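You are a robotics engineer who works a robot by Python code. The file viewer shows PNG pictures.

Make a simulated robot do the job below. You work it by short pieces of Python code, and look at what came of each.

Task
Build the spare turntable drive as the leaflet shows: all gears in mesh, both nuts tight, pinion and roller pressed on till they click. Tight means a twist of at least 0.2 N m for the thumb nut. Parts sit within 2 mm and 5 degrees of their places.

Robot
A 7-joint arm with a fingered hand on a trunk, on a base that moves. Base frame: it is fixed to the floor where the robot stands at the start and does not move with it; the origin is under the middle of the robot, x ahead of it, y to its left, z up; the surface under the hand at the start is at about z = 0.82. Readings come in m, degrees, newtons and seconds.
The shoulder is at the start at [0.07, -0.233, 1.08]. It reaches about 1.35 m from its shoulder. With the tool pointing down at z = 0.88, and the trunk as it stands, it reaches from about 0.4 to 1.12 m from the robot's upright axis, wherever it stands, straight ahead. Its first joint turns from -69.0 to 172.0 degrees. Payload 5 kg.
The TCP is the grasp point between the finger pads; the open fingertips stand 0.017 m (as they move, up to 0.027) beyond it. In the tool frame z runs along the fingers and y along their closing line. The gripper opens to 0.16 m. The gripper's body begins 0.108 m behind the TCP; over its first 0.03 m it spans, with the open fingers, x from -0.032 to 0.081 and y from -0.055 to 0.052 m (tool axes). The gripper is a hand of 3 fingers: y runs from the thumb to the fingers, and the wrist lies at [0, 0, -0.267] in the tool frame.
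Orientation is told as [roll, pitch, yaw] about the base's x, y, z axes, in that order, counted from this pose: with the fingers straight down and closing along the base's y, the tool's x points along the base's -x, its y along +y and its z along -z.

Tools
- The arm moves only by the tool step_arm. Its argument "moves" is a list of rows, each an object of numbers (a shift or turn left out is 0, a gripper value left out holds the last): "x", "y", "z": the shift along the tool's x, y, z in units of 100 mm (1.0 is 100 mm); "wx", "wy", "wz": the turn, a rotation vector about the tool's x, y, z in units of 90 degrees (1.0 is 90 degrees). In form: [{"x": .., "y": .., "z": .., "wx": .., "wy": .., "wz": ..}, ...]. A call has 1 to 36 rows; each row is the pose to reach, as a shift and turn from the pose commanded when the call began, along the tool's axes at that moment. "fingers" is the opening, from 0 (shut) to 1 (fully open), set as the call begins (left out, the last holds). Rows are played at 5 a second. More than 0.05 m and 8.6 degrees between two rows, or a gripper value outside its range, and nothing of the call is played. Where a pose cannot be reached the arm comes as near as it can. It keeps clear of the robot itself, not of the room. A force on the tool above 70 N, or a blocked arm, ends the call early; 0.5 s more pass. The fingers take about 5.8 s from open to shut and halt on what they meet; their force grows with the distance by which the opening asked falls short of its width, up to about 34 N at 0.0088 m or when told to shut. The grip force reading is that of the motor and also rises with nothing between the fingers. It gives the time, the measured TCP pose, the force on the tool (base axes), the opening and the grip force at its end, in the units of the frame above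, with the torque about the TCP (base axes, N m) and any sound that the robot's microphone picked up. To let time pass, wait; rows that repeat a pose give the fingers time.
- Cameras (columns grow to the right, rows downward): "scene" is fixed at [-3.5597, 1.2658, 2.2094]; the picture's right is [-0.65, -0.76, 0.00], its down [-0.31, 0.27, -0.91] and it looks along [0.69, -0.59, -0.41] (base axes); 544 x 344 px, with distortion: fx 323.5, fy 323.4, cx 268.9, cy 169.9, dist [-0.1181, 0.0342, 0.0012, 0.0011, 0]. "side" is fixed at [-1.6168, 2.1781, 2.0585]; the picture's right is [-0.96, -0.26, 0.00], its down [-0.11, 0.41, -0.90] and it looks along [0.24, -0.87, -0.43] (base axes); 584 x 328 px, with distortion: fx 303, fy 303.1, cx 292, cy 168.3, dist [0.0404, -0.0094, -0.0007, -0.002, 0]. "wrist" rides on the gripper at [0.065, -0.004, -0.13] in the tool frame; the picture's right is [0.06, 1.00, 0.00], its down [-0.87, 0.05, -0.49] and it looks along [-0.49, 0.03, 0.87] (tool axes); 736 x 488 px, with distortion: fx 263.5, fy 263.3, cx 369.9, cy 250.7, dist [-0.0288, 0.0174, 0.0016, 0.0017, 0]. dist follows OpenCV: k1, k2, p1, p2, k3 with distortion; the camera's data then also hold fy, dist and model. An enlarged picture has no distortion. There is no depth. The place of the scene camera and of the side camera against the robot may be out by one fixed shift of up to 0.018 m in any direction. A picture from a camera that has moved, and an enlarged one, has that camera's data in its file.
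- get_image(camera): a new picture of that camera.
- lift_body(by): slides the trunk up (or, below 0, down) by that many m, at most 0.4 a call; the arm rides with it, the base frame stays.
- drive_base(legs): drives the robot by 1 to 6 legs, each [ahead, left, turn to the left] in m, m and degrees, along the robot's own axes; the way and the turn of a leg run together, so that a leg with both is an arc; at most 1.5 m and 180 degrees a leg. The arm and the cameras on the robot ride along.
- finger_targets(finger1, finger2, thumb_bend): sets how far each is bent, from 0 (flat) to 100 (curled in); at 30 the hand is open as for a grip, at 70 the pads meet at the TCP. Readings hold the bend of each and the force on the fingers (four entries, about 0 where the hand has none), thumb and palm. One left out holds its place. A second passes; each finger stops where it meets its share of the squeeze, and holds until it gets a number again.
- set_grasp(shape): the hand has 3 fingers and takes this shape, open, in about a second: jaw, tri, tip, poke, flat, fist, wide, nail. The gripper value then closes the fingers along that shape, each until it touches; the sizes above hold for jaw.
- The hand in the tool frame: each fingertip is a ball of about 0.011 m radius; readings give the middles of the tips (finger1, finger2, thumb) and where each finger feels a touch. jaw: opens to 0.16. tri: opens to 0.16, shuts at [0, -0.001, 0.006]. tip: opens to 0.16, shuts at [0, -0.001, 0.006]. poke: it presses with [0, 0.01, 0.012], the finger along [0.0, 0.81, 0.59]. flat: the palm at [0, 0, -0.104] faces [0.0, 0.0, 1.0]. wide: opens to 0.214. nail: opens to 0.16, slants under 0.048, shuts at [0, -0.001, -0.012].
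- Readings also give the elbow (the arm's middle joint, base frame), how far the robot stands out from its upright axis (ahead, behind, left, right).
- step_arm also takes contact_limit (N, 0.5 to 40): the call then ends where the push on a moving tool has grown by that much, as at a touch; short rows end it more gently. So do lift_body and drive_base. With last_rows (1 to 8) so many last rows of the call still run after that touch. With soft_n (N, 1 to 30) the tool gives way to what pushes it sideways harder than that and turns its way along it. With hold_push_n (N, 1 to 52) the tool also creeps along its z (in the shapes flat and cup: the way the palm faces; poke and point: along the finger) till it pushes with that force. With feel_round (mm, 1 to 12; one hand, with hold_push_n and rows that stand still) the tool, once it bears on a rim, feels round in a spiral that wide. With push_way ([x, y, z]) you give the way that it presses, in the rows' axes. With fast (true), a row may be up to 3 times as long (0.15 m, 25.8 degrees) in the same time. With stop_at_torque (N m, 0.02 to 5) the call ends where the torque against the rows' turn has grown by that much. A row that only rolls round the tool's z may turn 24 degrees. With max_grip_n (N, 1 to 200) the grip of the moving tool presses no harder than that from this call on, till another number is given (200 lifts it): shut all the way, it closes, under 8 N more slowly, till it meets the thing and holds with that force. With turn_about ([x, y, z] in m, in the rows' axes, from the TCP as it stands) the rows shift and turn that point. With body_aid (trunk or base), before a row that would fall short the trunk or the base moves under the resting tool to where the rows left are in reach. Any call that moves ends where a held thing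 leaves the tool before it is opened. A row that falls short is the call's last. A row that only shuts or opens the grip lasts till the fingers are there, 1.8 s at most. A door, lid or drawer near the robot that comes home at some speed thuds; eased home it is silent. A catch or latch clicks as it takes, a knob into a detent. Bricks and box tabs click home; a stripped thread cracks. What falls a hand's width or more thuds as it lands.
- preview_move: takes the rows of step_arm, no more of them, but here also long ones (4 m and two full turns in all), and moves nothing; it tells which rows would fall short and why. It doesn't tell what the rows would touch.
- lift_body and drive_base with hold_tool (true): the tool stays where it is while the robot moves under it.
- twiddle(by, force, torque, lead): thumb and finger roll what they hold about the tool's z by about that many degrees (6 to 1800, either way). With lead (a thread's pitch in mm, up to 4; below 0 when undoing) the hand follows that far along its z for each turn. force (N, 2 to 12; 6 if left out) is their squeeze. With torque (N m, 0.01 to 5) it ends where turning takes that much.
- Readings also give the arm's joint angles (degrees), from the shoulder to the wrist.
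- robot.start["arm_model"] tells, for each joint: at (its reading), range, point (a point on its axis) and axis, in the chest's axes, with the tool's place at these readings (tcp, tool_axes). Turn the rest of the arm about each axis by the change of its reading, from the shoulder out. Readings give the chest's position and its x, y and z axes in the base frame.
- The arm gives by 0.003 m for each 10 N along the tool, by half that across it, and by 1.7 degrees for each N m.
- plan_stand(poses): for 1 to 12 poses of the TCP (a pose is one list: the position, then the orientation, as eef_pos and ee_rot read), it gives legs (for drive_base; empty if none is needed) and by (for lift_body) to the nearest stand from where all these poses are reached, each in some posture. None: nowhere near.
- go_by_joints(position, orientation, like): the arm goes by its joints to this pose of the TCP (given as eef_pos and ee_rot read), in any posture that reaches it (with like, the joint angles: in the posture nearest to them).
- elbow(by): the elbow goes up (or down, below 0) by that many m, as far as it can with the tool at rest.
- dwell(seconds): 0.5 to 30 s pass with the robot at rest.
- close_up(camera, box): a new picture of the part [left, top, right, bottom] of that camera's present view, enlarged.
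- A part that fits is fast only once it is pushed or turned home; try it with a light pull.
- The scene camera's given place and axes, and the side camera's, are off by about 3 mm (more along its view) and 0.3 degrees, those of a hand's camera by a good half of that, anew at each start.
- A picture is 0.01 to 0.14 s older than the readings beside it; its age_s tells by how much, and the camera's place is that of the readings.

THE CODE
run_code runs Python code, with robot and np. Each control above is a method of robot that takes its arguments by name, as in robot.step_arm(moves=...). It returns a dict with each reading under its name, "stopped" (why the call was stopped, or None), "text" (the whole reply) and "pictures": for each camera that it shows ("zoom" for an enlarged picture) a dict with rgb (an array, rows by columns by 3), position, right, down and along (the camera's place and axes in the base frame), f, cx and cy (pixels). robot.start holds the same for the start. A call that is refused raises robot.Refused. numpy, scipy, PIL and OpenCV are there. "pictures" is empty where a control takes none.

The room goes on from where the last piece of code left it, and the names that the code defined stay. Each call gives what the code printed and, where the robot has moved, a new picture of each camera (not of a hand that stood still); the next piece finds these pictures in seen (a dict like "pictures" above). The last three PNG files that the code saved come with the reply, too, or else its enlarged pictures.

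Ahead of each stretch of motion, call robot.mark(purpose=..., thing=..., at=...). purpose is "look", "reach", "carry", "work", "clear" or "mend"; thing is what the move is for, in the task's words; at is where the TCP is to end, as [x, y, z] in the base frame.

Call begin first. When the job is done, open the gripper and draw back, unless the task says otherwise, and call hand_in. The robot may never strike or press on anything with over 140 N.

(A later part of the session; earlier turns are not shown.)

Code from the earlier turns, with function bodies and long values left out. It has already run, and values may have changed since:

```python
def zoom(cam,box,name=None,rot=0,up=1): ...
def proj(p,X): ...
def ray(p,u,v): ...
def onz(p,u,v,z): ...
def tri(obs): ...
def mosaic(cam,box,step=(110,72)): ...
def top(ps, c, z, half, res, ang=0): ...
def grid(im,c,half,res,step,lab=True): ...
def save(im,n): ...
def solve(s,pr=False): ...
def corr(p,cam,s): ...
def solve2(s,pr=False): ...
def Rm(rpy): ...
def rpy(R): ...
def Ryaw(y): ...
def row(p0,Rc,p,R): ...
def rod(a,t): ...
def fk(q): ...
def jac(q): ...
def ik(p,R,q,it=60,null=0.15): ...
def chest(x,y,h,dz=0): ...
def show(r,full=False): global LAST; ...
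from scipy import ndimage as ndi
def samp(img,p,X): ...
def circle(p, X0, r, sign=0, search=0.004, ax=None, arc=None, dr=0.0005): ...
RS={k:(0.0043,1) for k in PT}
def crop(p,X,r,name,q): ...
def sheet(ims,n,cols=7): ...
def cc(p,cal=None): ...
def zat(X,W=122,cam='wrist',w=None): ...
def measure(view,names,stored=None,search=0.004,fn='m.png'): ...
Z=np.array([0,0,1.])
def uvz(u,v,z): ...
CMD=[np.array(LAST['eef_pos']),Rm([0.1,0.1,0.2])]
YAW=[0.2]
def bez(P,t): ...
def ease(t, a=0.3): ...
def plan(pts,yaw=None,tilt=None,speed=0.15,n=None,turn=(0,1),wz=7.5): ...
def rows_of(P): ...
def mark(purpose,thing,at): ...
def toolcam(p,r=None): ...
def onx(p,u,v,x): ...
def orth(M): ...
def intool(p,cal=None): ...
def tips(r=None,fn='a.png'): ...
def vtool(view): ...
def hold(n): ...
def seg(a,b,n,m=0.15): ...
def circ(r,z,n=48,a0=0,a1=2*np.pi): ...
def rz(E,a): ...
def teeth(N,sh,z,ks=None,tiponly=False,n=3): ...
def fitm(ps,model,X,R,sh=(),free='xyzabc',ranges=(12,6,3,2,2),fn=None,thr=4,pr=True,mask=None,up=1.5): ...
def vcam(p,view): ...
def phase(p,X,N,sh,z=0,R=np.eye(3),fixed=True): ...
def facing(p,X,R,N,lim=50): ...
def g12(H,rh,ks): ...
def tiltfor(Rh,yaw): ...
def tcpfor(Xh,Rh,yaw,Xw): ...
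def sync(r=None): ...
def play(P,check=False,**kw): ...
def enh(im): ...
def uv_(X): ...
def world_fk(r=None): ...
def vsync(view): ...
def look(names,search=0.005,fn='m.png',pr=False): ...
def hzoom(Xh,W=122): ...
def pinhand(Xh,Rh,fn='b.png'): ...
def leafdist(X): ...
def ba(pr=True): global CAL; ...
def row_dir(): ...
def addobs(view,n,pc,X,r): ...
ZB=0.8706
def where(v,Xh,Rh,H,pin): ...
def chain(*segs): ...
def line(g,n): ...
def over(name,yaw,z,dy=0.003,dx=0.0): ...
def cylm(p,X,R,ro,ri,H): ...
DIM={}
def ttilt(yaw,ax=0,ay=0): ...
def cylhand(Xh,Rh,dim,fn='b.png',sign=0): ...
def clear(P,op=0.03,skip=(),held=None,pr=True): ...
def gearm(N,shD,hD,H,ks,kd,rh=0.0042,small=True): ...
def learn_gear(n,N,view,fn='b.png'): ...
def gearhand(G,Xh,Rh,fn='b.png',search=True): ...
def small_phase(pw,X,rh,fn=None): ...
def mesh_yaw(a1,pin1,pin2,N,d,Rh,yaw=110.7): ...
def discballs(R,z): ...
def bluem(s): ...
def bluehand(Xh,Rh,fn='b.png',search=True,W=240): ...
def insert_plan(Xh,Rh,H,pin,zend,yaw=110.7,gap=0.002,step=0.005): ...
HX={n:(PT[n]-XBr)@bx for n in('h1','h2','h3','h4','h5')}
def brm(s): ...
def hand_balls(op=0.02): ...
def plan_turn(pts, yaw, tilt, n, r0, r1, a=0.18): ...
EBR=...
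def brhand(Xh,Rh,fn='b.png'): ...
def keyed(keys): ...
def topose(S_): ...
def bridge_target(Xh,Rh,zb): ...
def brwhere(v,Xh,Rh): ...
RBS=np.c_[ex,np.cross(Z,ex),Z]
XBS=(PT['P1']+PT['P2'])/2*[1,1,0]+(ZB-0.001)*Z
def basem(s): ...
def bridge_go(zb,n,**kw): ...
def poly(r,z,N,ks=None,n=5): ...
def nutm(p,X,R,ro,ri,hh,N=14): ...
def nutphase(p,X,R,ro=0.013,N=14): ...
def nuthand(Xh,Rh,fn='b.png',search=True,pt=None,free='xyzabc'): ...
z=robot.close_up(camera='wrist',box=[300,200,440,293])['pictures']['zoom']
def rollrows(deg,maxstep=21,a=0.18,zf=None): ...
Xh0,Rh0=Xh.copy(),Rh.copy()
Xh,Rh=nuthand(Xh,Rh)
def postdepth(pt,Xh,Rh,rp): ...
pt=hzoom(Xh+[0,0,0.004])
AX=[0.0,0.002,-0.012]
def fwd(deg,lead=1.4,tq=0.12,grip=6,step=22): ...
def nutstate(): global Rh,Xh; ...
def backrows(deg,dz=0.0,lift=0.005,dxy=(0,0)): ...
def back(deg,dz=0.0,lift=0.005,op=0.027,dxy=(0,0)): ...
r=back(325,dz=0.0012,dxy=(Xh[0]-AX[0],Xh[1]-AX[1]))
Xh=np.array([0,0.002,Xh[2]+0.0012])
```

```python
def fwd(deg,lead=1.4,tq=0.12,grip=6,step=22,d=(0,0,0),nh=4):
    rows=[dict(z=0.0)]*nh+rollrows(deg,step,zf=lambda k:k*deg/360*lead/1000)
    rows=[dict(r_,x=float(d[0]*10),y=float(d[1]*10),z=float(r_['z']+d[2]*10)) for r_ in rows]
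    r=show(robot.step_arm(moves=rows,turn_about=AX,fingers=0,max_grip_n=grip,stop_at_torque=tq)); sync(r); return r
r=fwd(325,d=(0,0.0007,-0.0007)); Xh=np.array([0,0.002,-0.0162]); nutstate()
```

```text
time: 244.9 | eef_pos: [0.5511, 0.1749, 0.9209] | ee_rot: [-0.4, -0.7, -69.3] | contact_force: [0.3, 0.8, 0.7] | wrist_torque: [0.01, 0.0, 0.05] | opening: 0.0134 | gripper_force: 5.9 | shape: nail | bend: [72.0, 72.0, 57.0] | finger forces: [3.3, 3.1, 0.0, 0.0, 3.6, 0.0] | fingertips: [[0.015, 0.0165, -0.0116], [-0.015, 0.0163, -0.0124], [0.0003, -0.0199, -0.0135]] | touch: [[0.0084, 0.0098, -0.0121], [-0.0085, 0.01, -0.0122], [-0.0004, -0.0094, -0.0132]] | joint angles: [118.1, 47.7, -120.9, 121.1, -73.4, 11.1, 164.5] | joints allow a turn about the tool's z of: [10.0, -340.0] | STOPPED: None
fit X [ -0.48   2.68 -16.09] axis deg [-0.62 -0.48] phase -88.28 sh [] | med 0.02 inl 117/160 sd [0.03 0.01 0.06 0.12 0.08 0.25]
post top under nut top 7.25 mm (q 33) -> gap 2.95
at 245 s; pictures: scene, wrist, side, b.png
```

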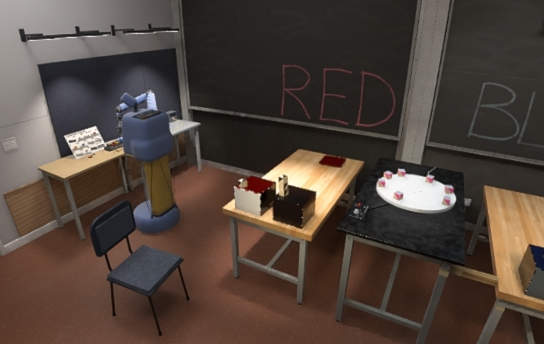

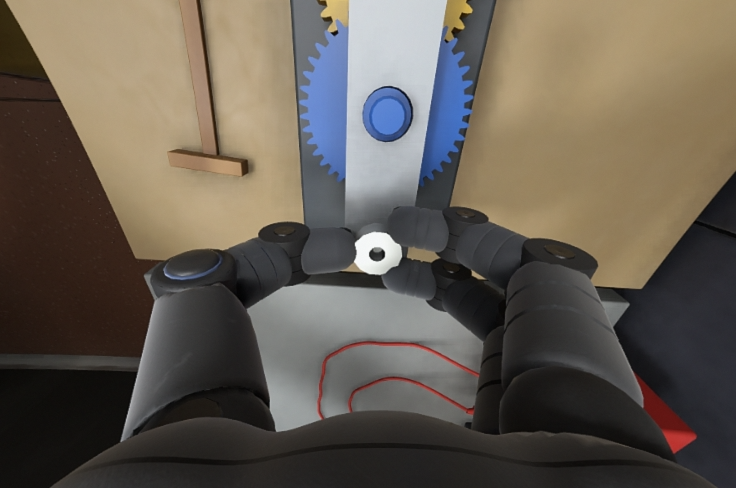

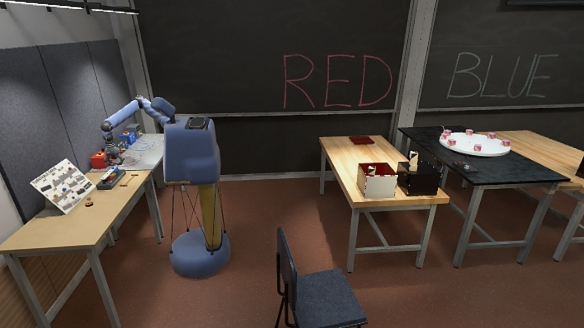

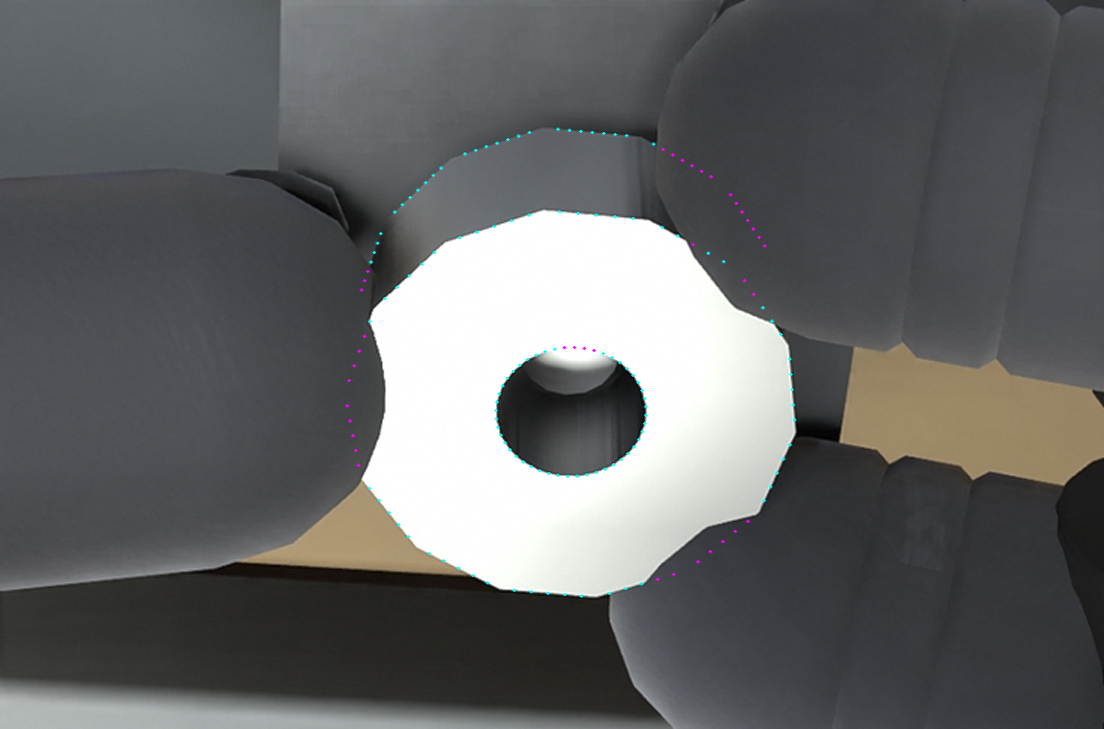

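```python
AX=[0.0,0.0024,-0.012]
r=back(330,dz=0.0006,dxy=(-0.0003,0.0003))
if not r['stopped']:
    Xh=np.array([0,0.0026,-0.0158]); nutstate()
    d=Xh-[0,0.0024,-0.0155]; print(d)
    if np.abs(d).max()<0.002:
        r=fwd(330,lead=1.25,d=d*0.8,nh=3); Xh=np.array([0,0.0024,-0.0155]); nutstate()
```

```text
time: 250.4 | eef_pos: [0.5525, 0.1759, 0.9213] | ee_rot: [-0.4, -0.6, -99.3] | contact_force: [0.4, -0.1, -0.1] | wrist_torque: [0.0, 0.0, -0.01] | opening: 0.0257 | gripper_force: 0.1 | shape: nail | bend: [68.0, 69.0, 53.0] | finger forces: [0.1, 0.0, 0.0, 0.1, 0.0, 0.0] | fingertips: [[0.0147, 0.0242, -0.012], [-0.0142, 0.024, -0.0126], [-0.0004, -0.0261, -0.0129]] | joint angles: [124.2, 45.0, -129.5, 121.4, -66.6, 13.1, -164.7] | joints allow a turn about the tool's z of: [340.0, -10.0] | STOPPED: None
fit X [ -0.66   1.61 -14.79] axis deg [-0.58 -0.35] phase -92.55 sh [] | med 0.01 inl 157/160 sd [0.02 0.01 0.05 0.08 0.06 0.2 ]
post top under nut top 7.20 mm (q 27) -> gap 2.90
[-0.0007 -0.0008  0.0007]
time: 255.9 | eef_pos: [0.5491, 0.1741, 0.9203] | ee_rot: [-0.6, -0.6, -69.5] | contact_force: [0.3, 3.6, 0.3] | wrist_torque: [-0.01, 0.0, 0.02] | opening: 0.0138 | gripper_force: 5.8 | shape: nail | bend: [72.0, 72.0, 57.0] | finger forces: [5.2, 3.2, 0.0, 0.1, 4.5, 0.0] | fingertips: [[0.0156, 0.0175, -0.0118], [-0.0151, 0.0161, -0.0118], [0.0002, -0.0191, -0.0145]] | touch: [[0.0088, 0.0113, -0.0123], [-0.0083, 0.0101, -0.0115], [-0.0002, -0.0098, -0.0139]] | joint angles: [117.6, 48.0, -120.3, 121.1, -73.7, 11.0, 164.5] | joints allow a turn about the tool's z of: [10.0, -340.0] | STOPPED: None
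fit X [  0.1    2.84 -15.94] axis deg [-0.56 -0.61] phase -80.78 sh [] | med 0.04 inl 110/160 sd [0.03 0.01 0.06 0.13 0.08 0.25]
post top under nut top 8.25 mm (q 34) -> gap 3.95
at 256 s; pictures: scene, wrist, side, b.png
```

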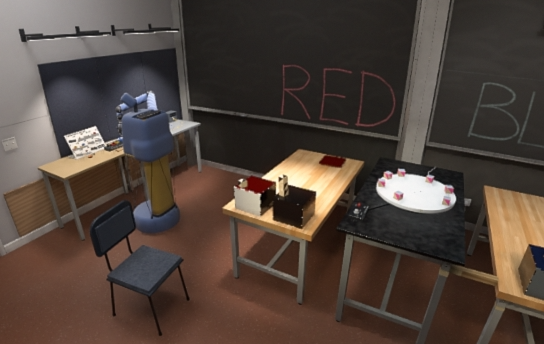

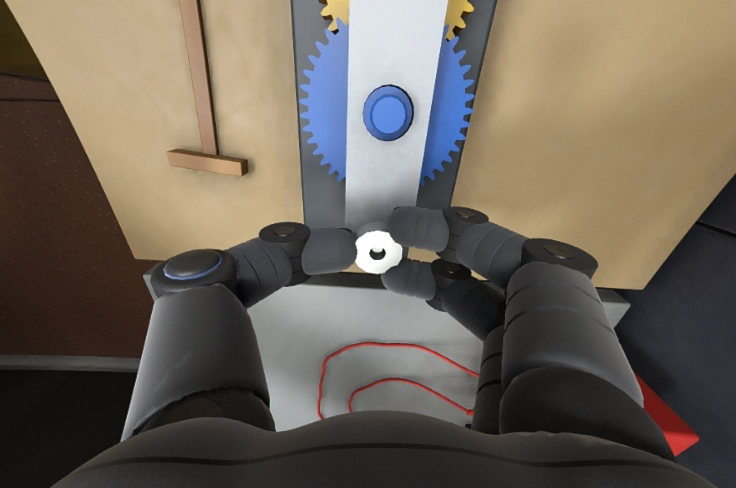

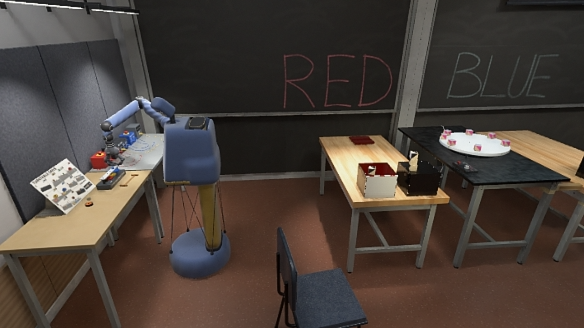

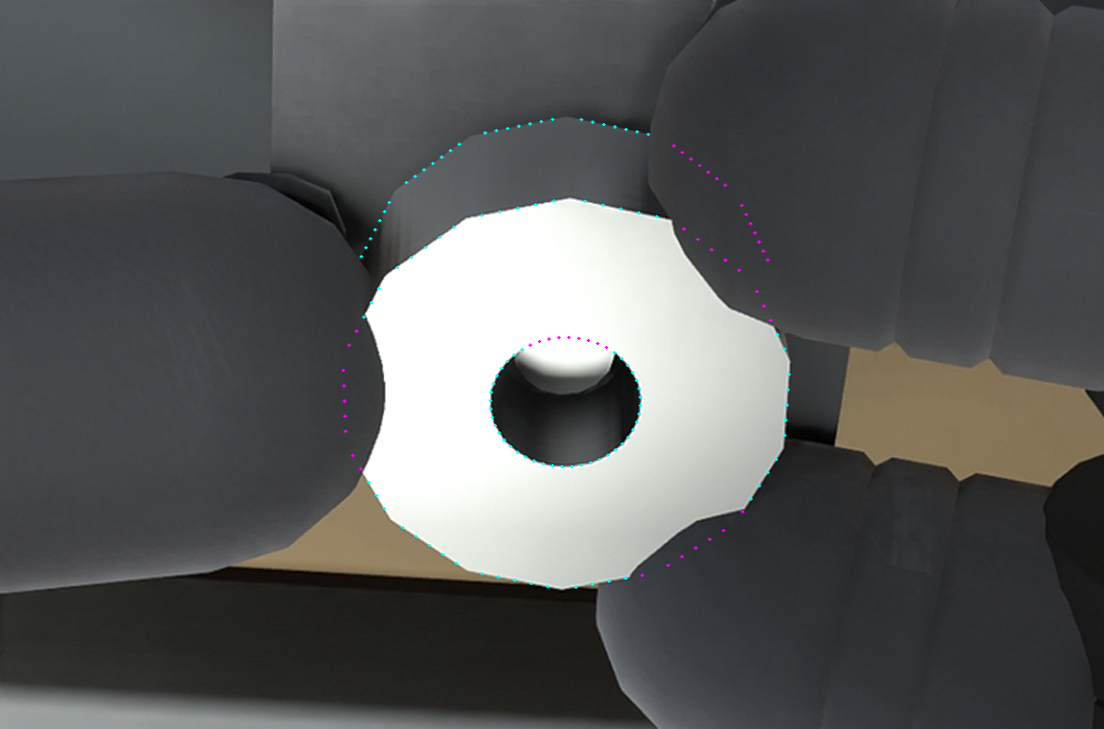

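```python
def postdepth(pt,Xh,Rh,rp,lo=0.003,hi=0.0105):
    img=np.log(ndi.gaussian_filter(pt['rgb'].astype(float),(0.6,0.6,0))+15); d=Rh.T@(pt['position']-Xh); a0=np.arctan2(d[1],d[0])
    out=[]
    for dep in np.arange(lo,hi,0.000025):
        a=a0+np.pi+np.linspace(-.6,.6,21); e=np.c_[np.cos(a),np.sin(a),0*a]
        Pi=Xh+((rp-.00008)*e-dep*Z)@Rh.T; Po=Xh+((rp+.00008)*e-dep*Z)@Rh.T
        out.append((100*(samp(img,pt,Pi)-samp(img,pt,Po)).mean(),dep))
    return max(out)
d0=nutstate()
if 0.0057<d0<0.0065:
    r=back(330,dz=0.0004)
    if not r['stopped']:
        Xh=np.array([0,0.0024,-0.0153]); nutstate()
        d=Xh-[0,0.0024,-0.0153]; print(d)
        if np.abs(d).max()<0.002:
            r=fwd(330,lead=1.25,d=d*0.4,nh=3); Xh=np.array([0,0.0024,-0.0153]); nutstate()
```

```text
fit X [  0.1    2.84 -15.94] axis deg [-0.55 -0.58] phase -80.75 sh [] | med 0.02 inl 112/160 sd [0.03 0.01 0.06 0.12 0.08 0.25]
post top under nut top 6.10 mm (q 51) -> gap 1.80
time: 261.3 | eef_pos: [0.5498, 0.1751, 0.9203] | ee_rot: [-0.3, -0.5, -99.3] | contact_force: [0.3, 0.4, 0.8] | wrist_torque: [-0.03, -0.02, 0.01] | opening: 0.0272 | gripper_force: 0.1 | shape: nail | bend: [68.0, 68.0, 54.0] | finger forces: [0.0, 0.0, 0.1, 0.0, 0.0, 0.0] | fingertips: [[0.015, 0.0237, -0.0118], [-0.0145, 0.0239, -0.0116], [0.0005, -0.0259, -0.0131]] | joint angles: [123.6, 45.3, -128.9, 121.5, -67.1, 12.8, -164.7] | joints allow a turn about the tool's z of: [340.0, -10.0] | STOPPED: None
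fit X [ -0.27   3.15 -15.52] axis deg [-0.58 -0.27] phase -84.84 sh [] | med 0.02 inl 153/160 sd [0.02 0.01 0.05 0.08 0.07 0.2 ]
post top under nut top 6.07 mm (q 48) -> gap 1.77
[-0.0003  0.0007 -0.0002]
time: 266.8 | eef_pos: [0.5512, 0.1748, 0.9189] | ee_rot: [-0.6, -0.3, -69.4] | contact_force: [-1.2, 2.1, -0.5] | wrist_torque: [-0.06, -0.04, 0.03] | opening: 0.0136 | gripper_force: 5.6 | shape: nail | bend: [72.0, 72.0, 57.0] | finger forces: [4.3, 2.4, 0.0, 0.1, 3.8, 0.1] | fingertips: [[0.0145, 0.0157, -0.0123], [-0.015, 0.0163, -0.0123], [0.0003, -0.0201, -0.0132]] | touch: [[0.0093, 0.0103, -0.0123], [-0.0089, 0.0103, -0.0115], [0.0004, -0.0105, -0.0138]] | joint angles: [117.6, 48.0, -120.5, 121.0, -73.4, 11.0, 164.4] | joints allow a turn about the tool's z of: [10.0, -340.0] | STOPPED: None
fit X [ -0.19   2.3  -15.31] axis deg [-0.23 -0.34] phase -75.64 sh [] | med 0.02 inl 114/160 sd [0.03 0.01 0.06 0.14 0.09 0.29]
post top under nut top 5.00 mm (q 48) -> gap 0.70
at 267 s; pictures: scene, wrist, side, b.png
```

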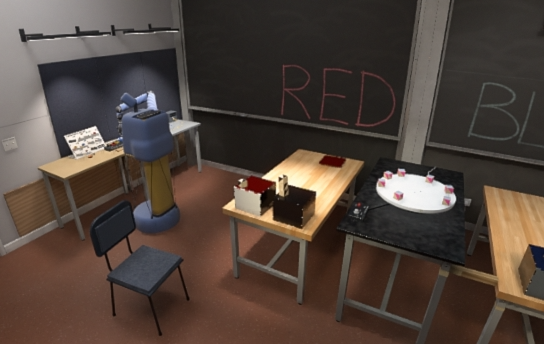

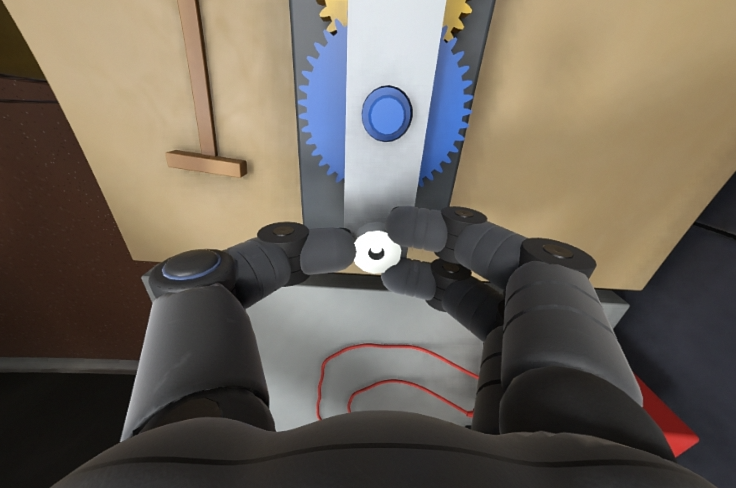

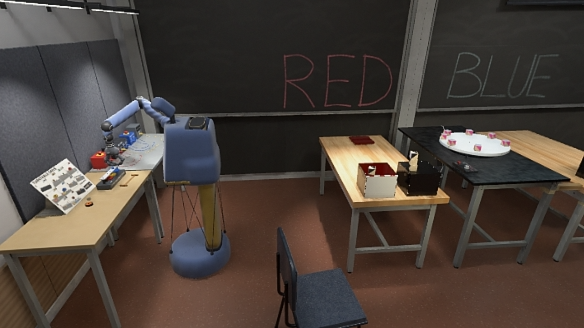

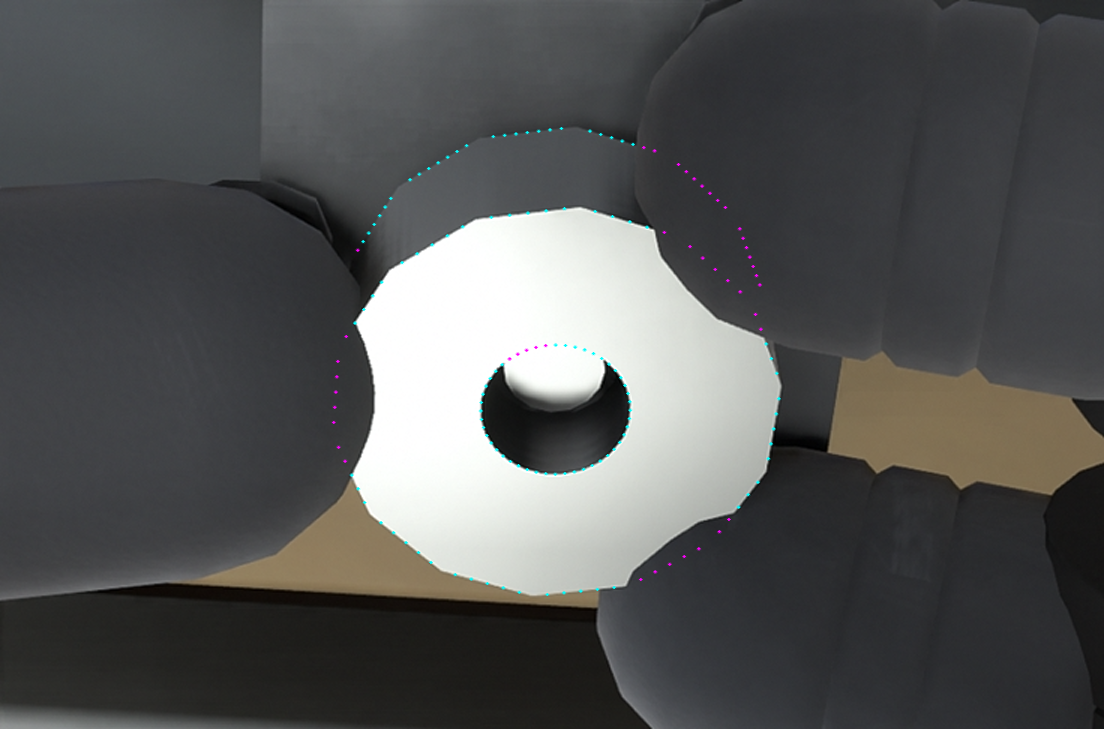

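```python
def fwd2(steps,lead=1.25,tq=0.1,grip=6,d=(0,0,0),nh=3):
    A=np.r_[np.zeros(nh),np.cumsum(steps)]
    rows=[dict(wz=float(a/90),x=float(d[0]*10),y=float(d[1]*10),z=float(a/360*lead/100+d[2]*10)) for a in A]
    r=show(robot.step_arm(moves=rows,turn_about=AX,fingers=0,max_grip_n=grip,stop_at_torque=tq)); sync(r); return r
r=back(330,dz=0.0002)
if not r['stopped']:
    Xh=np.array([0,0.0024,-0.0153]); nutstate()
    d=Xh-[0,0.0024,-0.0155]; print(d)
    if np.abs(d).max()<0.002:
        st=[4,12]+[21]*7+[17,13]+[10]*13+[5,2]; print(sum(st))
        r=fwd2(st,d=d*0.4); Xh=np.array([0,0.0024,-0.0153]); nutstate()
```

```text
time: 272.0 | eef_pos: [0.5502, 0.1761, 0.9198] | ee_rot: [-0.3, -0.4, -99.3] | contact_force: [-0.7, 0.2, -0.1] | wrist_torque: [-0.02, 0.0, 0.01] | opening: 0.0259 | gripper_force: 0.1 | shape: nail | bend: [68.0, 68.0, 53.0] | finger forces: [0.0, 0.0, 0.0, 0.1, 0.0, 0.1] | fingertips: [[0.0152, 0.0244, -0.0118], [-0.015, 0.0235, -0.0109], [0.0005, -0.0257, -0.0131]] | joint angles: [123.4, 45.3, -128.8, 121.5, -67.0, 12.6, -164.7] | joints allow a turn about the tool's z of: [340.0, -10.0] | STOPPED: None
fit X [ -0.09   3.04 -15.39] axis deg [-0.49 -0.16] phase -79.79 sh [] | med 0.01 inl 149/160 sd [0.02 0.01 0.05 0.08 0.07 0.2 ]
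post top under nut top 4.97 mm (q 67) -> gap 0.67
[-0.0001  0.0006  0.0001]
330
time: 278.7 | eef_pos: [0.5518, 0.1748, 0.9179] | ee_rot: [-0.7, -0.3, -69.3] | contact_force: [-1.0, 3.0, 0.0] | wrist_torque: [-0.01, 0.01, 0.05] | opening: 0.0134 | gripper_force: 6.2 | shape: nail | bend: [72.0, 72.0, 57.0] | finger forces: [4.5, 3.4, 0.0, 0.0, 4.7, 0.0] | fingertips: [[0.0142, 0.0165, -0.0119], [-0.0147, 0.0165, -0.0124], [-0.0002, -0.0198, -0.012]] | touch: [[0.0091, 0.0098, -0.0126], [-0.0094, 0.009, -0.0125], [-0.0007, -0.0098, -0.0133]] | joint angles: [116.9, 48.2, -119.4, 120.9, -74.3, 10.9, 164.1] | joints allow a turn about the tool's z of: [10.0, -340.0] | STOPPED: None
fit X [  0.16   2.4  -15.07] axis deg [-0.42 -0.61] phase -67.33 sh [] | med 0.01 inl 116/160 sd [0.03 0.01 0.06 0.12 0.09 0.26]
post top under nut top 3.85 mm (q 92) -> gap -0.45
at 279 s; pictures: scene, wrist, side, b.png
```

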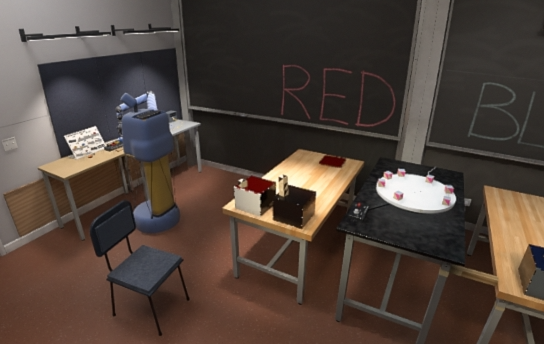

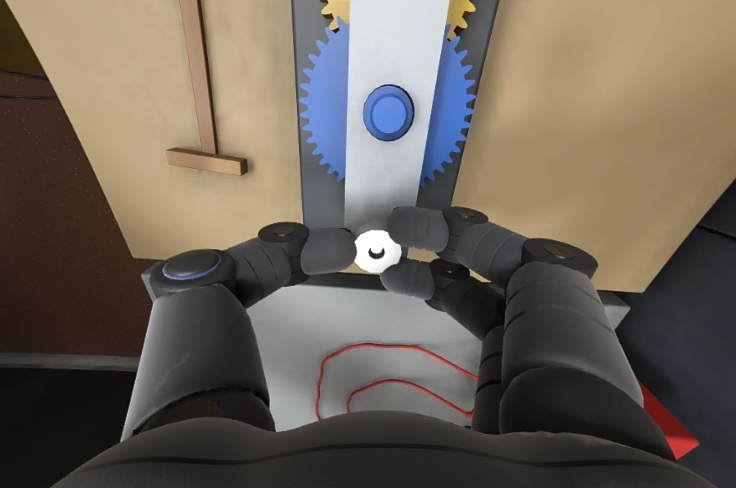

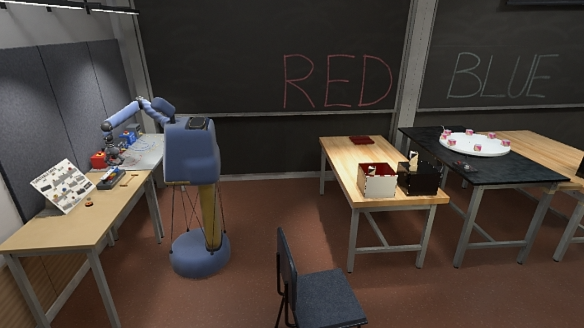

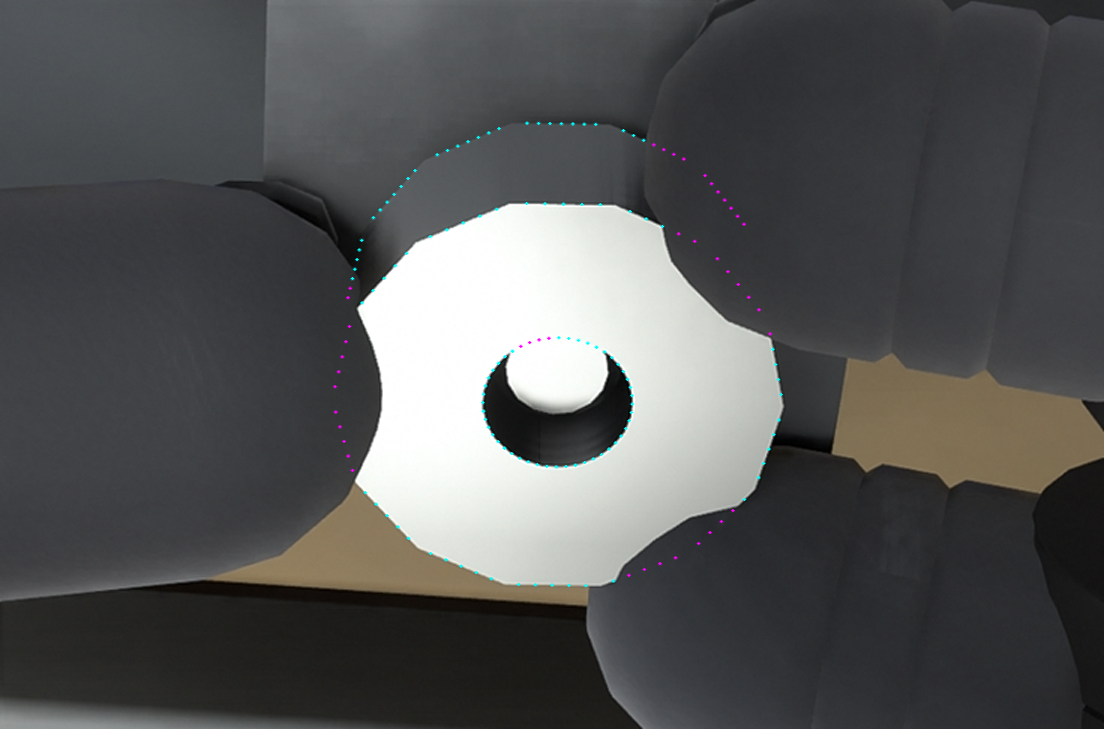

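```python
print(XBS,RBS)
v=look(['stub']); tp,Rt=vtool(v)
Xb,Rb=Rt.T@(XBS-tp),Rt.T@RBS
p0=intool(zoom('wrist',[200,0,560,239]))
def mk(p,P): return (P-Xh)[:,0]>0.022
Xb,Rb=fitm(p0,lambda s:EBR,Xb,Rb,ranges=(10,8,6,4,2),fn='a.png',mask=mk)[:2]
ps=[hzoom(Xb+Rb[:,0]*s_,140) for s_ in(0.095,0.06,0.025)]
Xb,Rb=fitm(ps,lambda s:EBR,Xb,Rb,ranges=(6,4,2,2),fn='b.png',mask=mk)[:2]
print('nut top in bridge frame',Rb.T@(Xh-Xb)*1000, EBR[:,2].max(),EBR[:,2].min())
```

```text
[0.5081 0.2938 0.8696] [[ 0.3534  0.9355  0.    ]
 [-0.9355  0.3534  0.    ]
 [-0.     -0.      1.    ]]
stub [ 1.32 -3.91] r 6.74 e 0.38 q 0.92
cal mm [-1.28  0.5  -4.37] deg [-0.1   0.03 -0.1 ] rms 0.3 large: [] | last [-1.27  3.83 -0.11] [-0.01 -0.    0.  ]
w56 vision tool [0.5495 0.1752 0.9193] [ -0.64  -0.4  -69.51] vision-cmd mm [-2.28  0.4   1.4 ] deg [-0.07 -0.09 -0.21]
fit X [122.87   2.52 -13.69] axis deg [-15.67  29.44] phase -178.32 sh [] | med 0.19 inl 69/540 sd [0.2  0.08 1.19 0.48 0.69 0.18]
fit X [122.51   2.62 -13.92] axis deg [-16.7   29.06] phase -178.25 sh [] | med 0.10 inl 83/540 sd [0.09 0.03 0.5  0.19 0.3  0.05]
nut top in bridge frame [115.4232 -17.8642  36.4775] 0.0 0.0
at 279 s; pictures: m.png, a.png, b.png
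```

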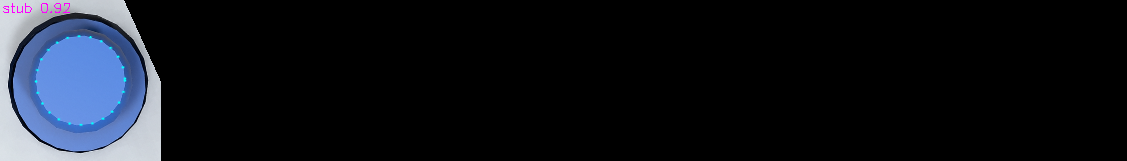

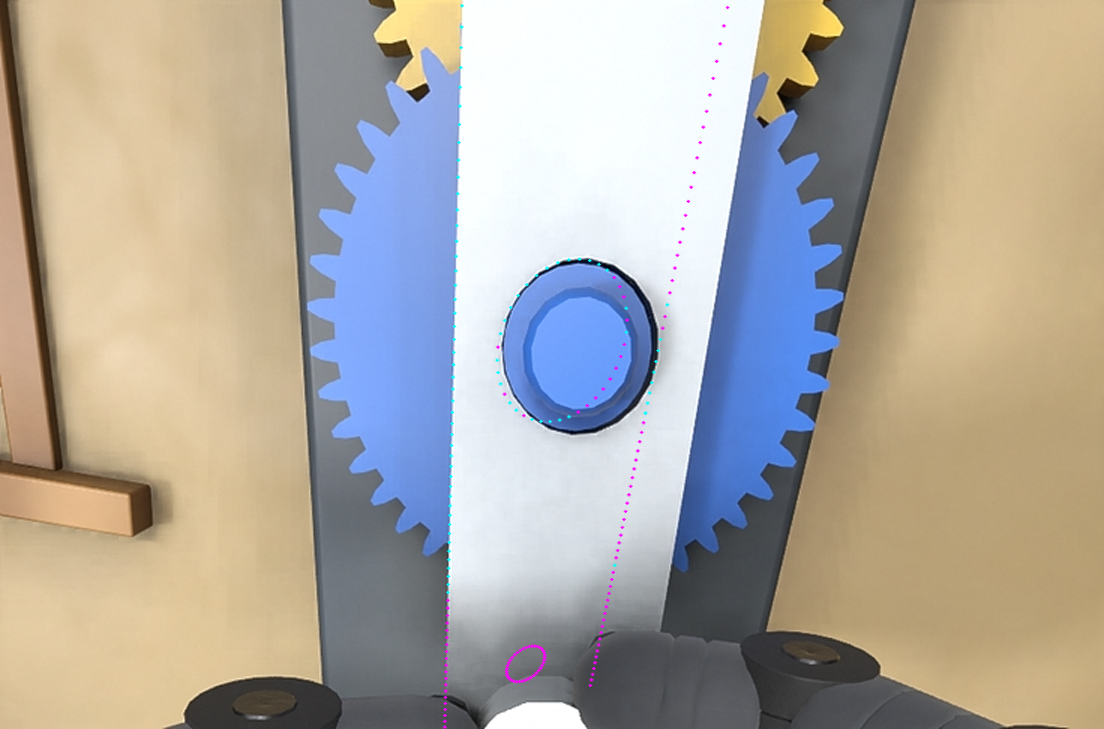

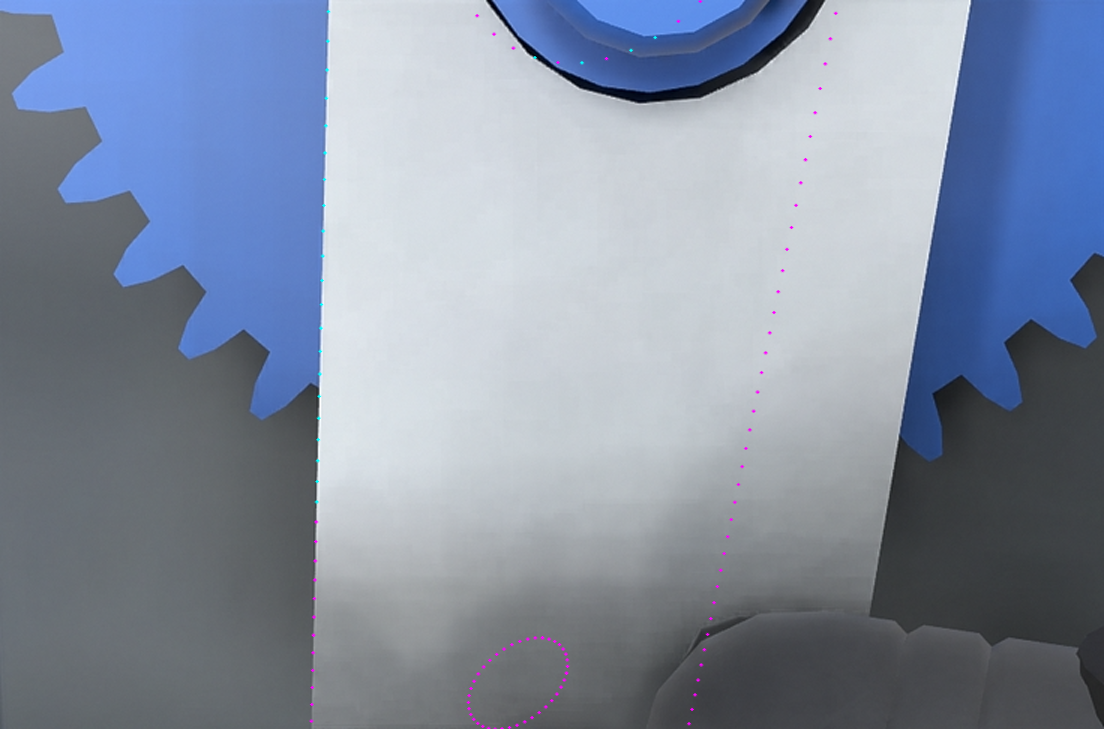

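```python
XBT=np.r_[XBS[:2],ZB+0.048]
Xb,Rb=Rt.T@(XBT-tp),Rt.T@RBS
Xb,Rb=fitm(p0,lambda s:EBR,Xb,Rb,free='xyzc',ranges=(6,4,2),fn='a.png',mask=mk)[:2]
ps=[hzoom(Xb+Rb[:,0]*s_,140) for s_ in(0.095,0.06,0.025)]
for fr in('xyzc','xyzabc'):
    Xb,Rb=fitm(ps,lambda s:EBR,Xb,Rb,free=fr,ranges=(4,2,2),fn='b.png',mask=mk)[:2]
    print('nut top in bridge frame',Rb.T@(Xh-Xb)*1000)
print(DIM['nut'])
```

```text
fit X [125.32   3.42   0.09] axis deg [-0.39 -0.65] phase -179.71 sh [] | med 0.02 inl 133/540 sd [0.03 0.03 0.08 0.03]
fit X [125.27   3.45   0.1 ] axis deg [-0.39 -0.65] phase -179.73 sh [] | med 0.02 inl 165/540 sd [0.01 0.01 0.03 0.01]
nut top in bridge frame [125.0041  -0.2953  16.0351]
fit X [125.27   3.46   0.1 ] axis deg [-0.38 -0.54] phase -179.73 sh [] | med 0.00 inl 165/540 sd [0.01 0.02 0.1  0.34 0.08 0.01]
nut top in bridge frame [125.01    -0.3241  16.0055]
[0.0131 0.0043 0.0111]
at 279 s; pictures: a.png, b.png
```

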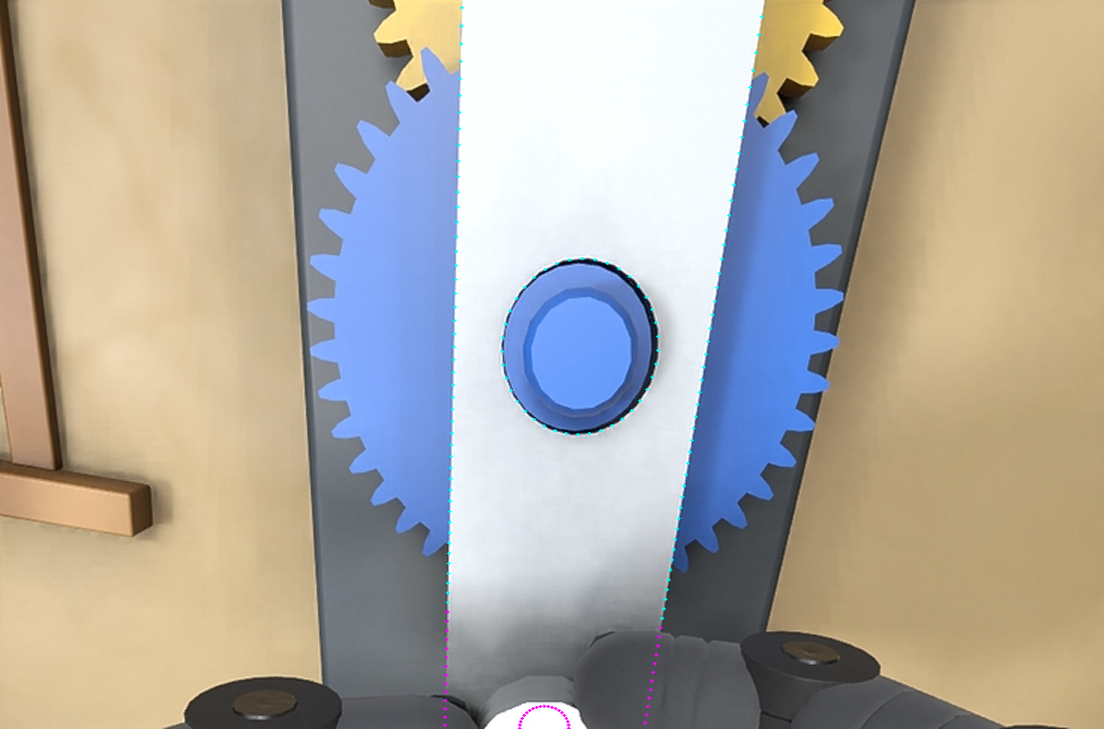

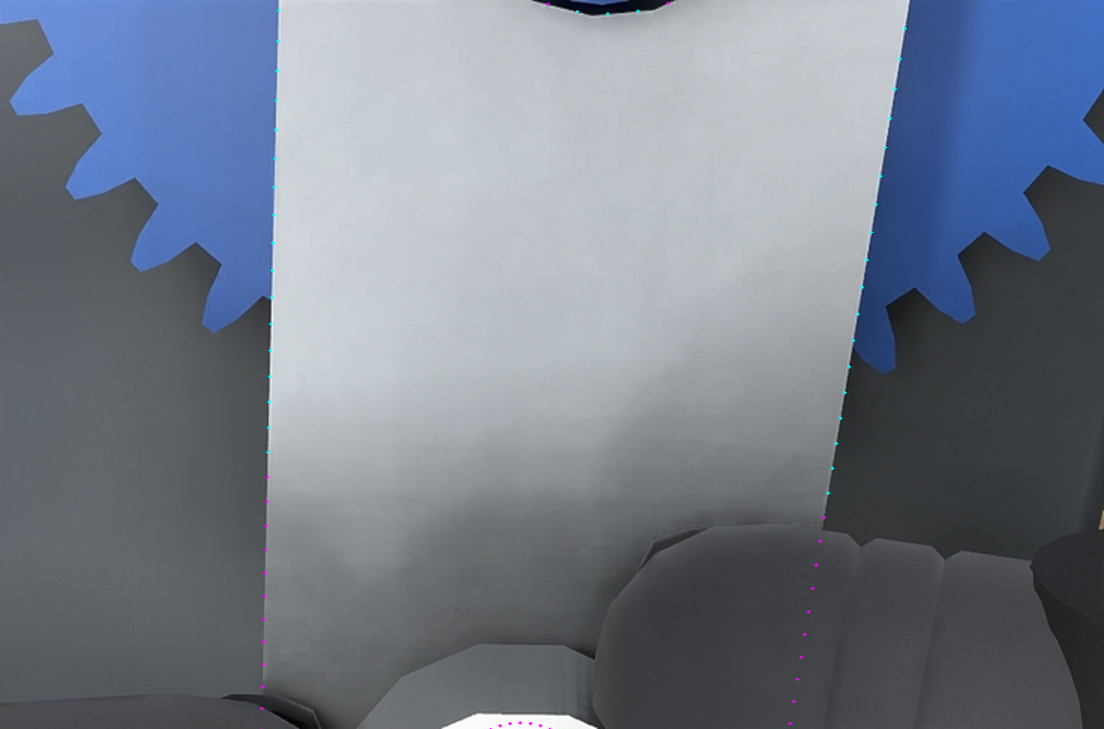

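```python
keep=(CMD[0].copy(),CMD[1].copy(),YAW[0])
for y in range(-70,261,15):
    g=over('nutA',y,0.820,0.002); CMD[0]=g+0.03*Z; CMD[1]=Ryaw(y)
    print(y,end=' '); clear([(g,Ryaw(y),y)],0.036,skip=('nutA',))
CMD[0],CMD[1],YAW[0]=keep; print(YAW)
```

```text
-70 clear mm [('leaf', np.float64(7.3)), ('roller', np.float64(37.7)), ('br0', np.float64(126.6)), ('base', np.float64(127.8))]
-55 clear mm [('leaf', np.float64(5.5)), ('roller', np.float64(44.6)), ('br0', np.float64(121.1)), ('base', np.float64(121.7))]
-40 clear mm [('leaf', np.float64(6.6)), ('roller', np.float64(36.6)), ('base', np.float64(104.6)), ('br0', np.float64(109.5))]
-25 clear mm [('leaf', np.float64(10.6)), ('roller', np.float64(29.0)), ('base', np.float64(90.0)), ('br0', np.float64(93.7))]
-10 clear mm [('leaf', np.float64(17.3)), ('roller', np.float64(19.7)), ('base', np.float64(78.6)), ('br0', np.float64(82.3))]
5 clear mm [('roller', np.float64(9.4)), ('leaf', np.float64(26.2)), ('base', np.float64(71.5)), ('br0', np.float64(77.5))]
20 clear mm [('roller', np.float64(2.7)), ('leaf', np.float64(33.3)), ('base', np.float64(68.9)), ('br0', np.float64(80.5))]
35 clear mm [('roller', np.float64(1.9)), ('leaf', np.float64(37.3)), ('base', np.float64(71.2)), ('br0', np.float64(90.5))]
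50 clear mm [('roller', np.float64(3.8)), ('leaf', np.float64(26.0)), ('base', np.float64(80.3)), ('br0', np.float64(105.5))]
65 clear mm [('roller', np.float64(1.6)), ('leaf', np.float64(16.3)), ('br0', np.float64(94.7)), ('base', np.float64(94.9))]
80 clear mm [('roller', np.float64(5.0)), ('leaf', np.float64(8.9)), ('br0', np.float64(84.7)), ('br1', np.float64(94.1))]
95 clear mm [('leaf', np.float64(4.1)), ('roller', np.float64(14.0)), ('br0', np.float64(81.1)), ('br1', np.float64(90.2))]
110 clear mm [('leaf', np.float64(2.4)), ('roller', np.float64(24.2)), ('br0', np.float64(84.6)), ('br1', np.float64(93.3))]
125 clear mm [('leaf', np.float64(3.9)), ('roller', np.float64(32.3)), ('br0', np.float64(94.4)), ('base', np.float64(102.2))]
140 clear mm [('leaf', np.float64(8.5)), ('roller', np.float64(40.2)), ('base', np.float64(95.1)), ('br0', np.float64(98.9))]
155 clear mm [('leaf', np.float64(15.7)), ('roller', np.float64(42.6)), ('base', np.float64(83.6)), ('br0', np.float64(87.3))]
170 clear mm [('leaf', np.float64(25.3)), ('roller', np.float64(32.8)), ('base', np.float64(76.0)), ('br0', np.float64(81.6))]
185 clear mm [('roller', np.float64(20.4)), ('leaf', np.float64(36.5)), ('base', np.float64(72.8)), ('br0', np.float64(83.3))]
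200 clear mm [('roller', np.float64(8.3)), ('leaf', np.float64(33.8)), ('base', np.float64(74.3)), ('br0', np.float64(81.3))]
215 clear mm [('roller', np.float64(0.7)), ('leaf', np.float64(26.7)), ('base', np.float64(72.8)), ('br0', np.float64(85.3))]
230 clear mm [('roller', np.float64(-0.7)), ('leaf', np.float64(17.9)), ('base', np.float64(75.8)), ('br0', np.float64(95.7))]
245 clear mm [('roller', np.float64(3.4)), ('leaf', np.float64(11.0)), ('base', np.float64(85.4)), ('br0', np.float64(110.6))]
260 clear mm [('leaf', np.float64(6.7)), ('roller', np.float64(13.5)), ('base', np.float64(100.0)), ('br0', np.float64(126.0))]
[-69.3]
at 279 s; pictures: none, as the robot has not moved
```

```python
r=back(220,dz=-0.0002)
if not r['stopped']:
    Xh=np.array([0,0.0024,-0.0153]); nutstate(); RhA=Rh.copy()
    d=Xh-[0,0.0022,-0.0154]; print(d)
    if np.abs(d).max()<0.002:
        r=fwd2([2]+[3]*28,d=d*0.6,grip=14,tq=0.28,nh=4); Xh=np.array([0,0.0024,-0.0153]); nutstate()
```

```text
time: 282.9 | eef_pos: [0.5538, 0.1783, 0.9183] | ee_rot: [0.8, 0.0, 150.8] | contact_force: [0.1, 0.1, 0.4] | wrist_torque: [0.01, 0.0, 0.01] | opening: 0.0269 | gripper_force: 0.1 | shape: nail | bend: [68.0, 68.0, 54.0] | finger forces: [0.0, 0.1, 0.0, 0.0, 0.0, 0.1] | fingertips: [[0.0147, 0.0239, -0.0116], [-0.0147, 0.0247, -0.0118], [0.0003, -0.0268, -0.013]] | joint angles: [122.1, 45.5, -127.1, 120.7, -68.6, 12.5, -55.3] | joints allow a turn about the tool's z of: [230.0, -120.0] | STOPPED: None
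fit X [ -1.19   2.33 -14.96] axis deg [-0.11  0.88] phase -79.0 sh [] | med 0.02 inl 150/160 sd [0.02 0.01 0.05 0.08 0.07 0.2 ]
post top under nut top 3.85 mm (q 112) -> gap -0.45
[-0.0012  0.0001  0.0004]
time: 293.4 | eef_pos: [0.5535, 0.1746, 0.9169] | ee_rot: [0.4, 0.7, 72.1] | contact_force: [-0.3, 2.7, 0.0] | wrist_torque: [-0.03, 0.02, 0.24] | opening: 0.0117 | gripper_force: 13.8 | shape: nail | bend: [73.0, 72.0, 57.0] | finger forces: [9.6, 8.9, 0.0, 0.0, 13.7, 0.0] | fingertips: [[0.0151, 0.0139, -0.0116], [-0.0149, 0.0161, -0.0121], [0.0003, -0.0198, -0.0132]] | touch: [[0.0083, 0.0098, -0.0123], [-0.0112, 0.0095, -0.0116], [0.0031, -0.0105, -0.0127]] | joint angles: [119.3, 47.3, -123.1, 120.6, -71.6, 11.8, 22.6] | joints allow a turn about the tool's z of: [150.0, -190.0] | stopped in row 32: the torque grew by the amount asked; the commanded pose is now the measured one | STOPPED: stopped in row 32: the torque grew by the amount asked; the commanded pose is now the measured one
fit X [ -0.69   2.47 -15.97] axis deg [0.47 0.55] phase -59.54 sh [] | med 0.04 inl 114/160 sd [0.03 0.01 0.06 0.14 0.1  0.28]
post top under nut top 3.60 mm (q 97) -> gap -0.70
at 293 s; pictures: scene, wrist, side, b.png
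```

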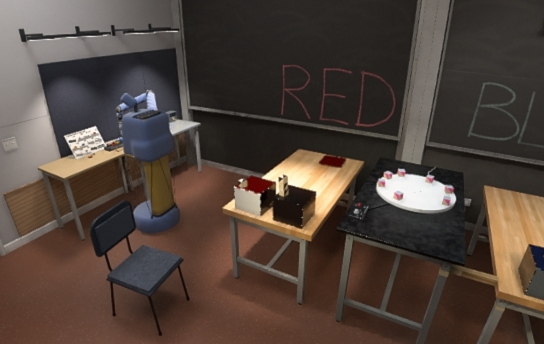

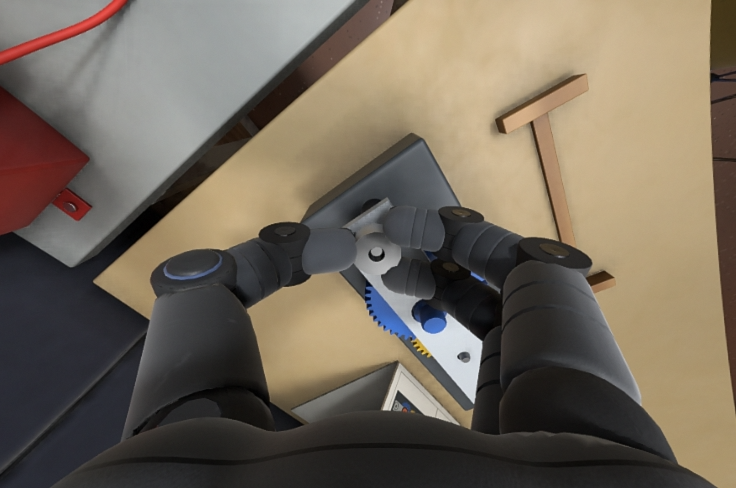

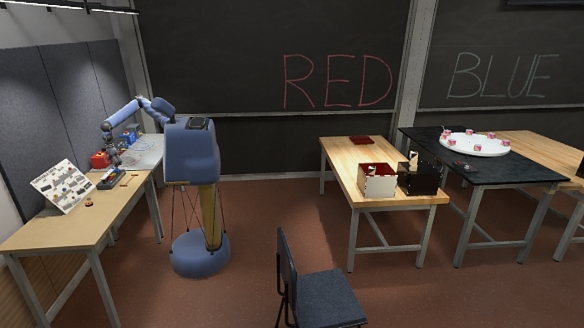

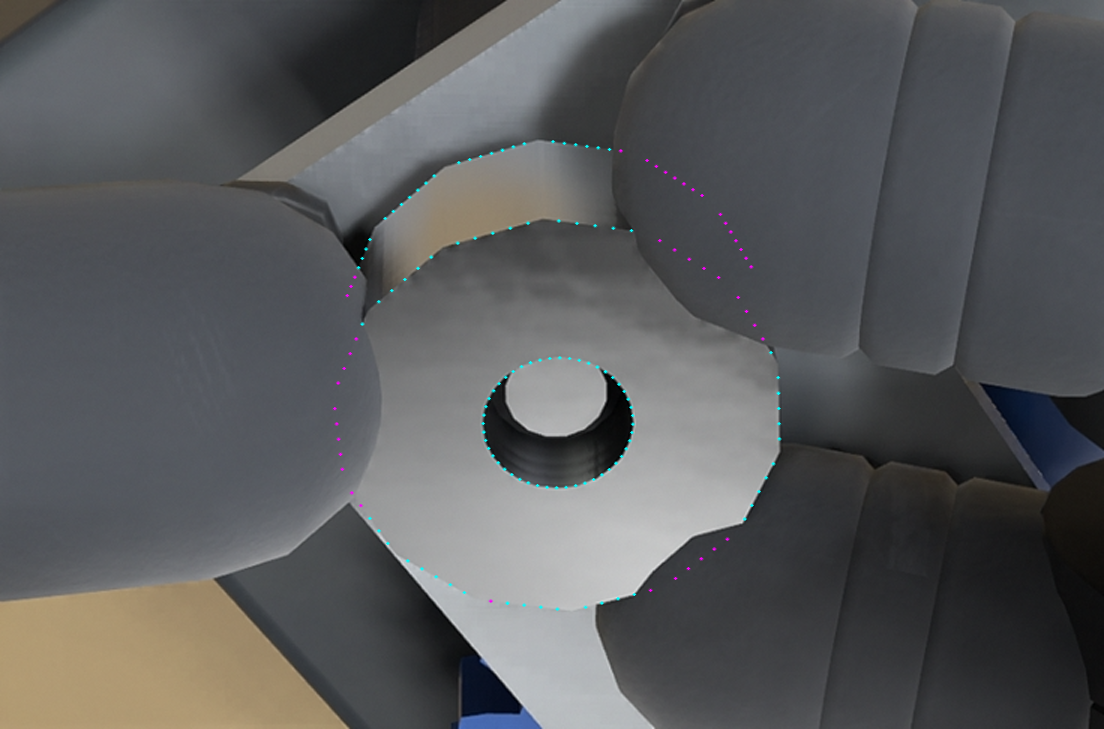

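```python
r=fwd2([2,3,3,3,2,1,0,0,0],grip=16,tq=0.14,nh=0,lead=0,d=(0,0,-0.0002)); nutstate()
```

```text
time: 296.1 | eef_pos: [0.5535, 0.1732, 0.9173] | ee_rot: [0.2, 0.8, 58.1] | contact_force: [-3.6, -1.2, 1.7] | mean force: [-2.93, -0.99, 1.54] | wrist_torque: [0.05, 0.0, 0.24] | opening: 0.0109 | gripper_force: 15.7 | shape: nail | bend: [74.0, 72.0, 57.0] | finger forces: [10.6, 13.9, 0.1, 0.0, 13.9, 0.0] | fingertips: [[0.0153, 0.0123, -0.012], [-0.0147, 0.0171, -0.0115], [0.0003, -0.0198, -0.0132]] | touch: [[0.0077, 0.0097, -0.0121], [-0.0117, 0.0105, -0.0103], [-0.0018, -0.0113, -0.0132]] | joint angles: [118.4, 47.7, -121.8, 120.6, -72.7, 11.5, 36.6] | joints allow a turn about the tool's z of: [130.0, -210.0] | STOPPED: None
fit X [ -2.2    2.27 -15.77] axis deg [0.77 0.37] phase -71.08 sh [] | med 0.18 inl 107/153 sd [0.04 0.01 0.07 0.15 0.11 0.29]
post top under nut top 3.62 mm (q 68) -> gap -0.67
at 296 s; pictures: scene, wrist, side, b.png
```

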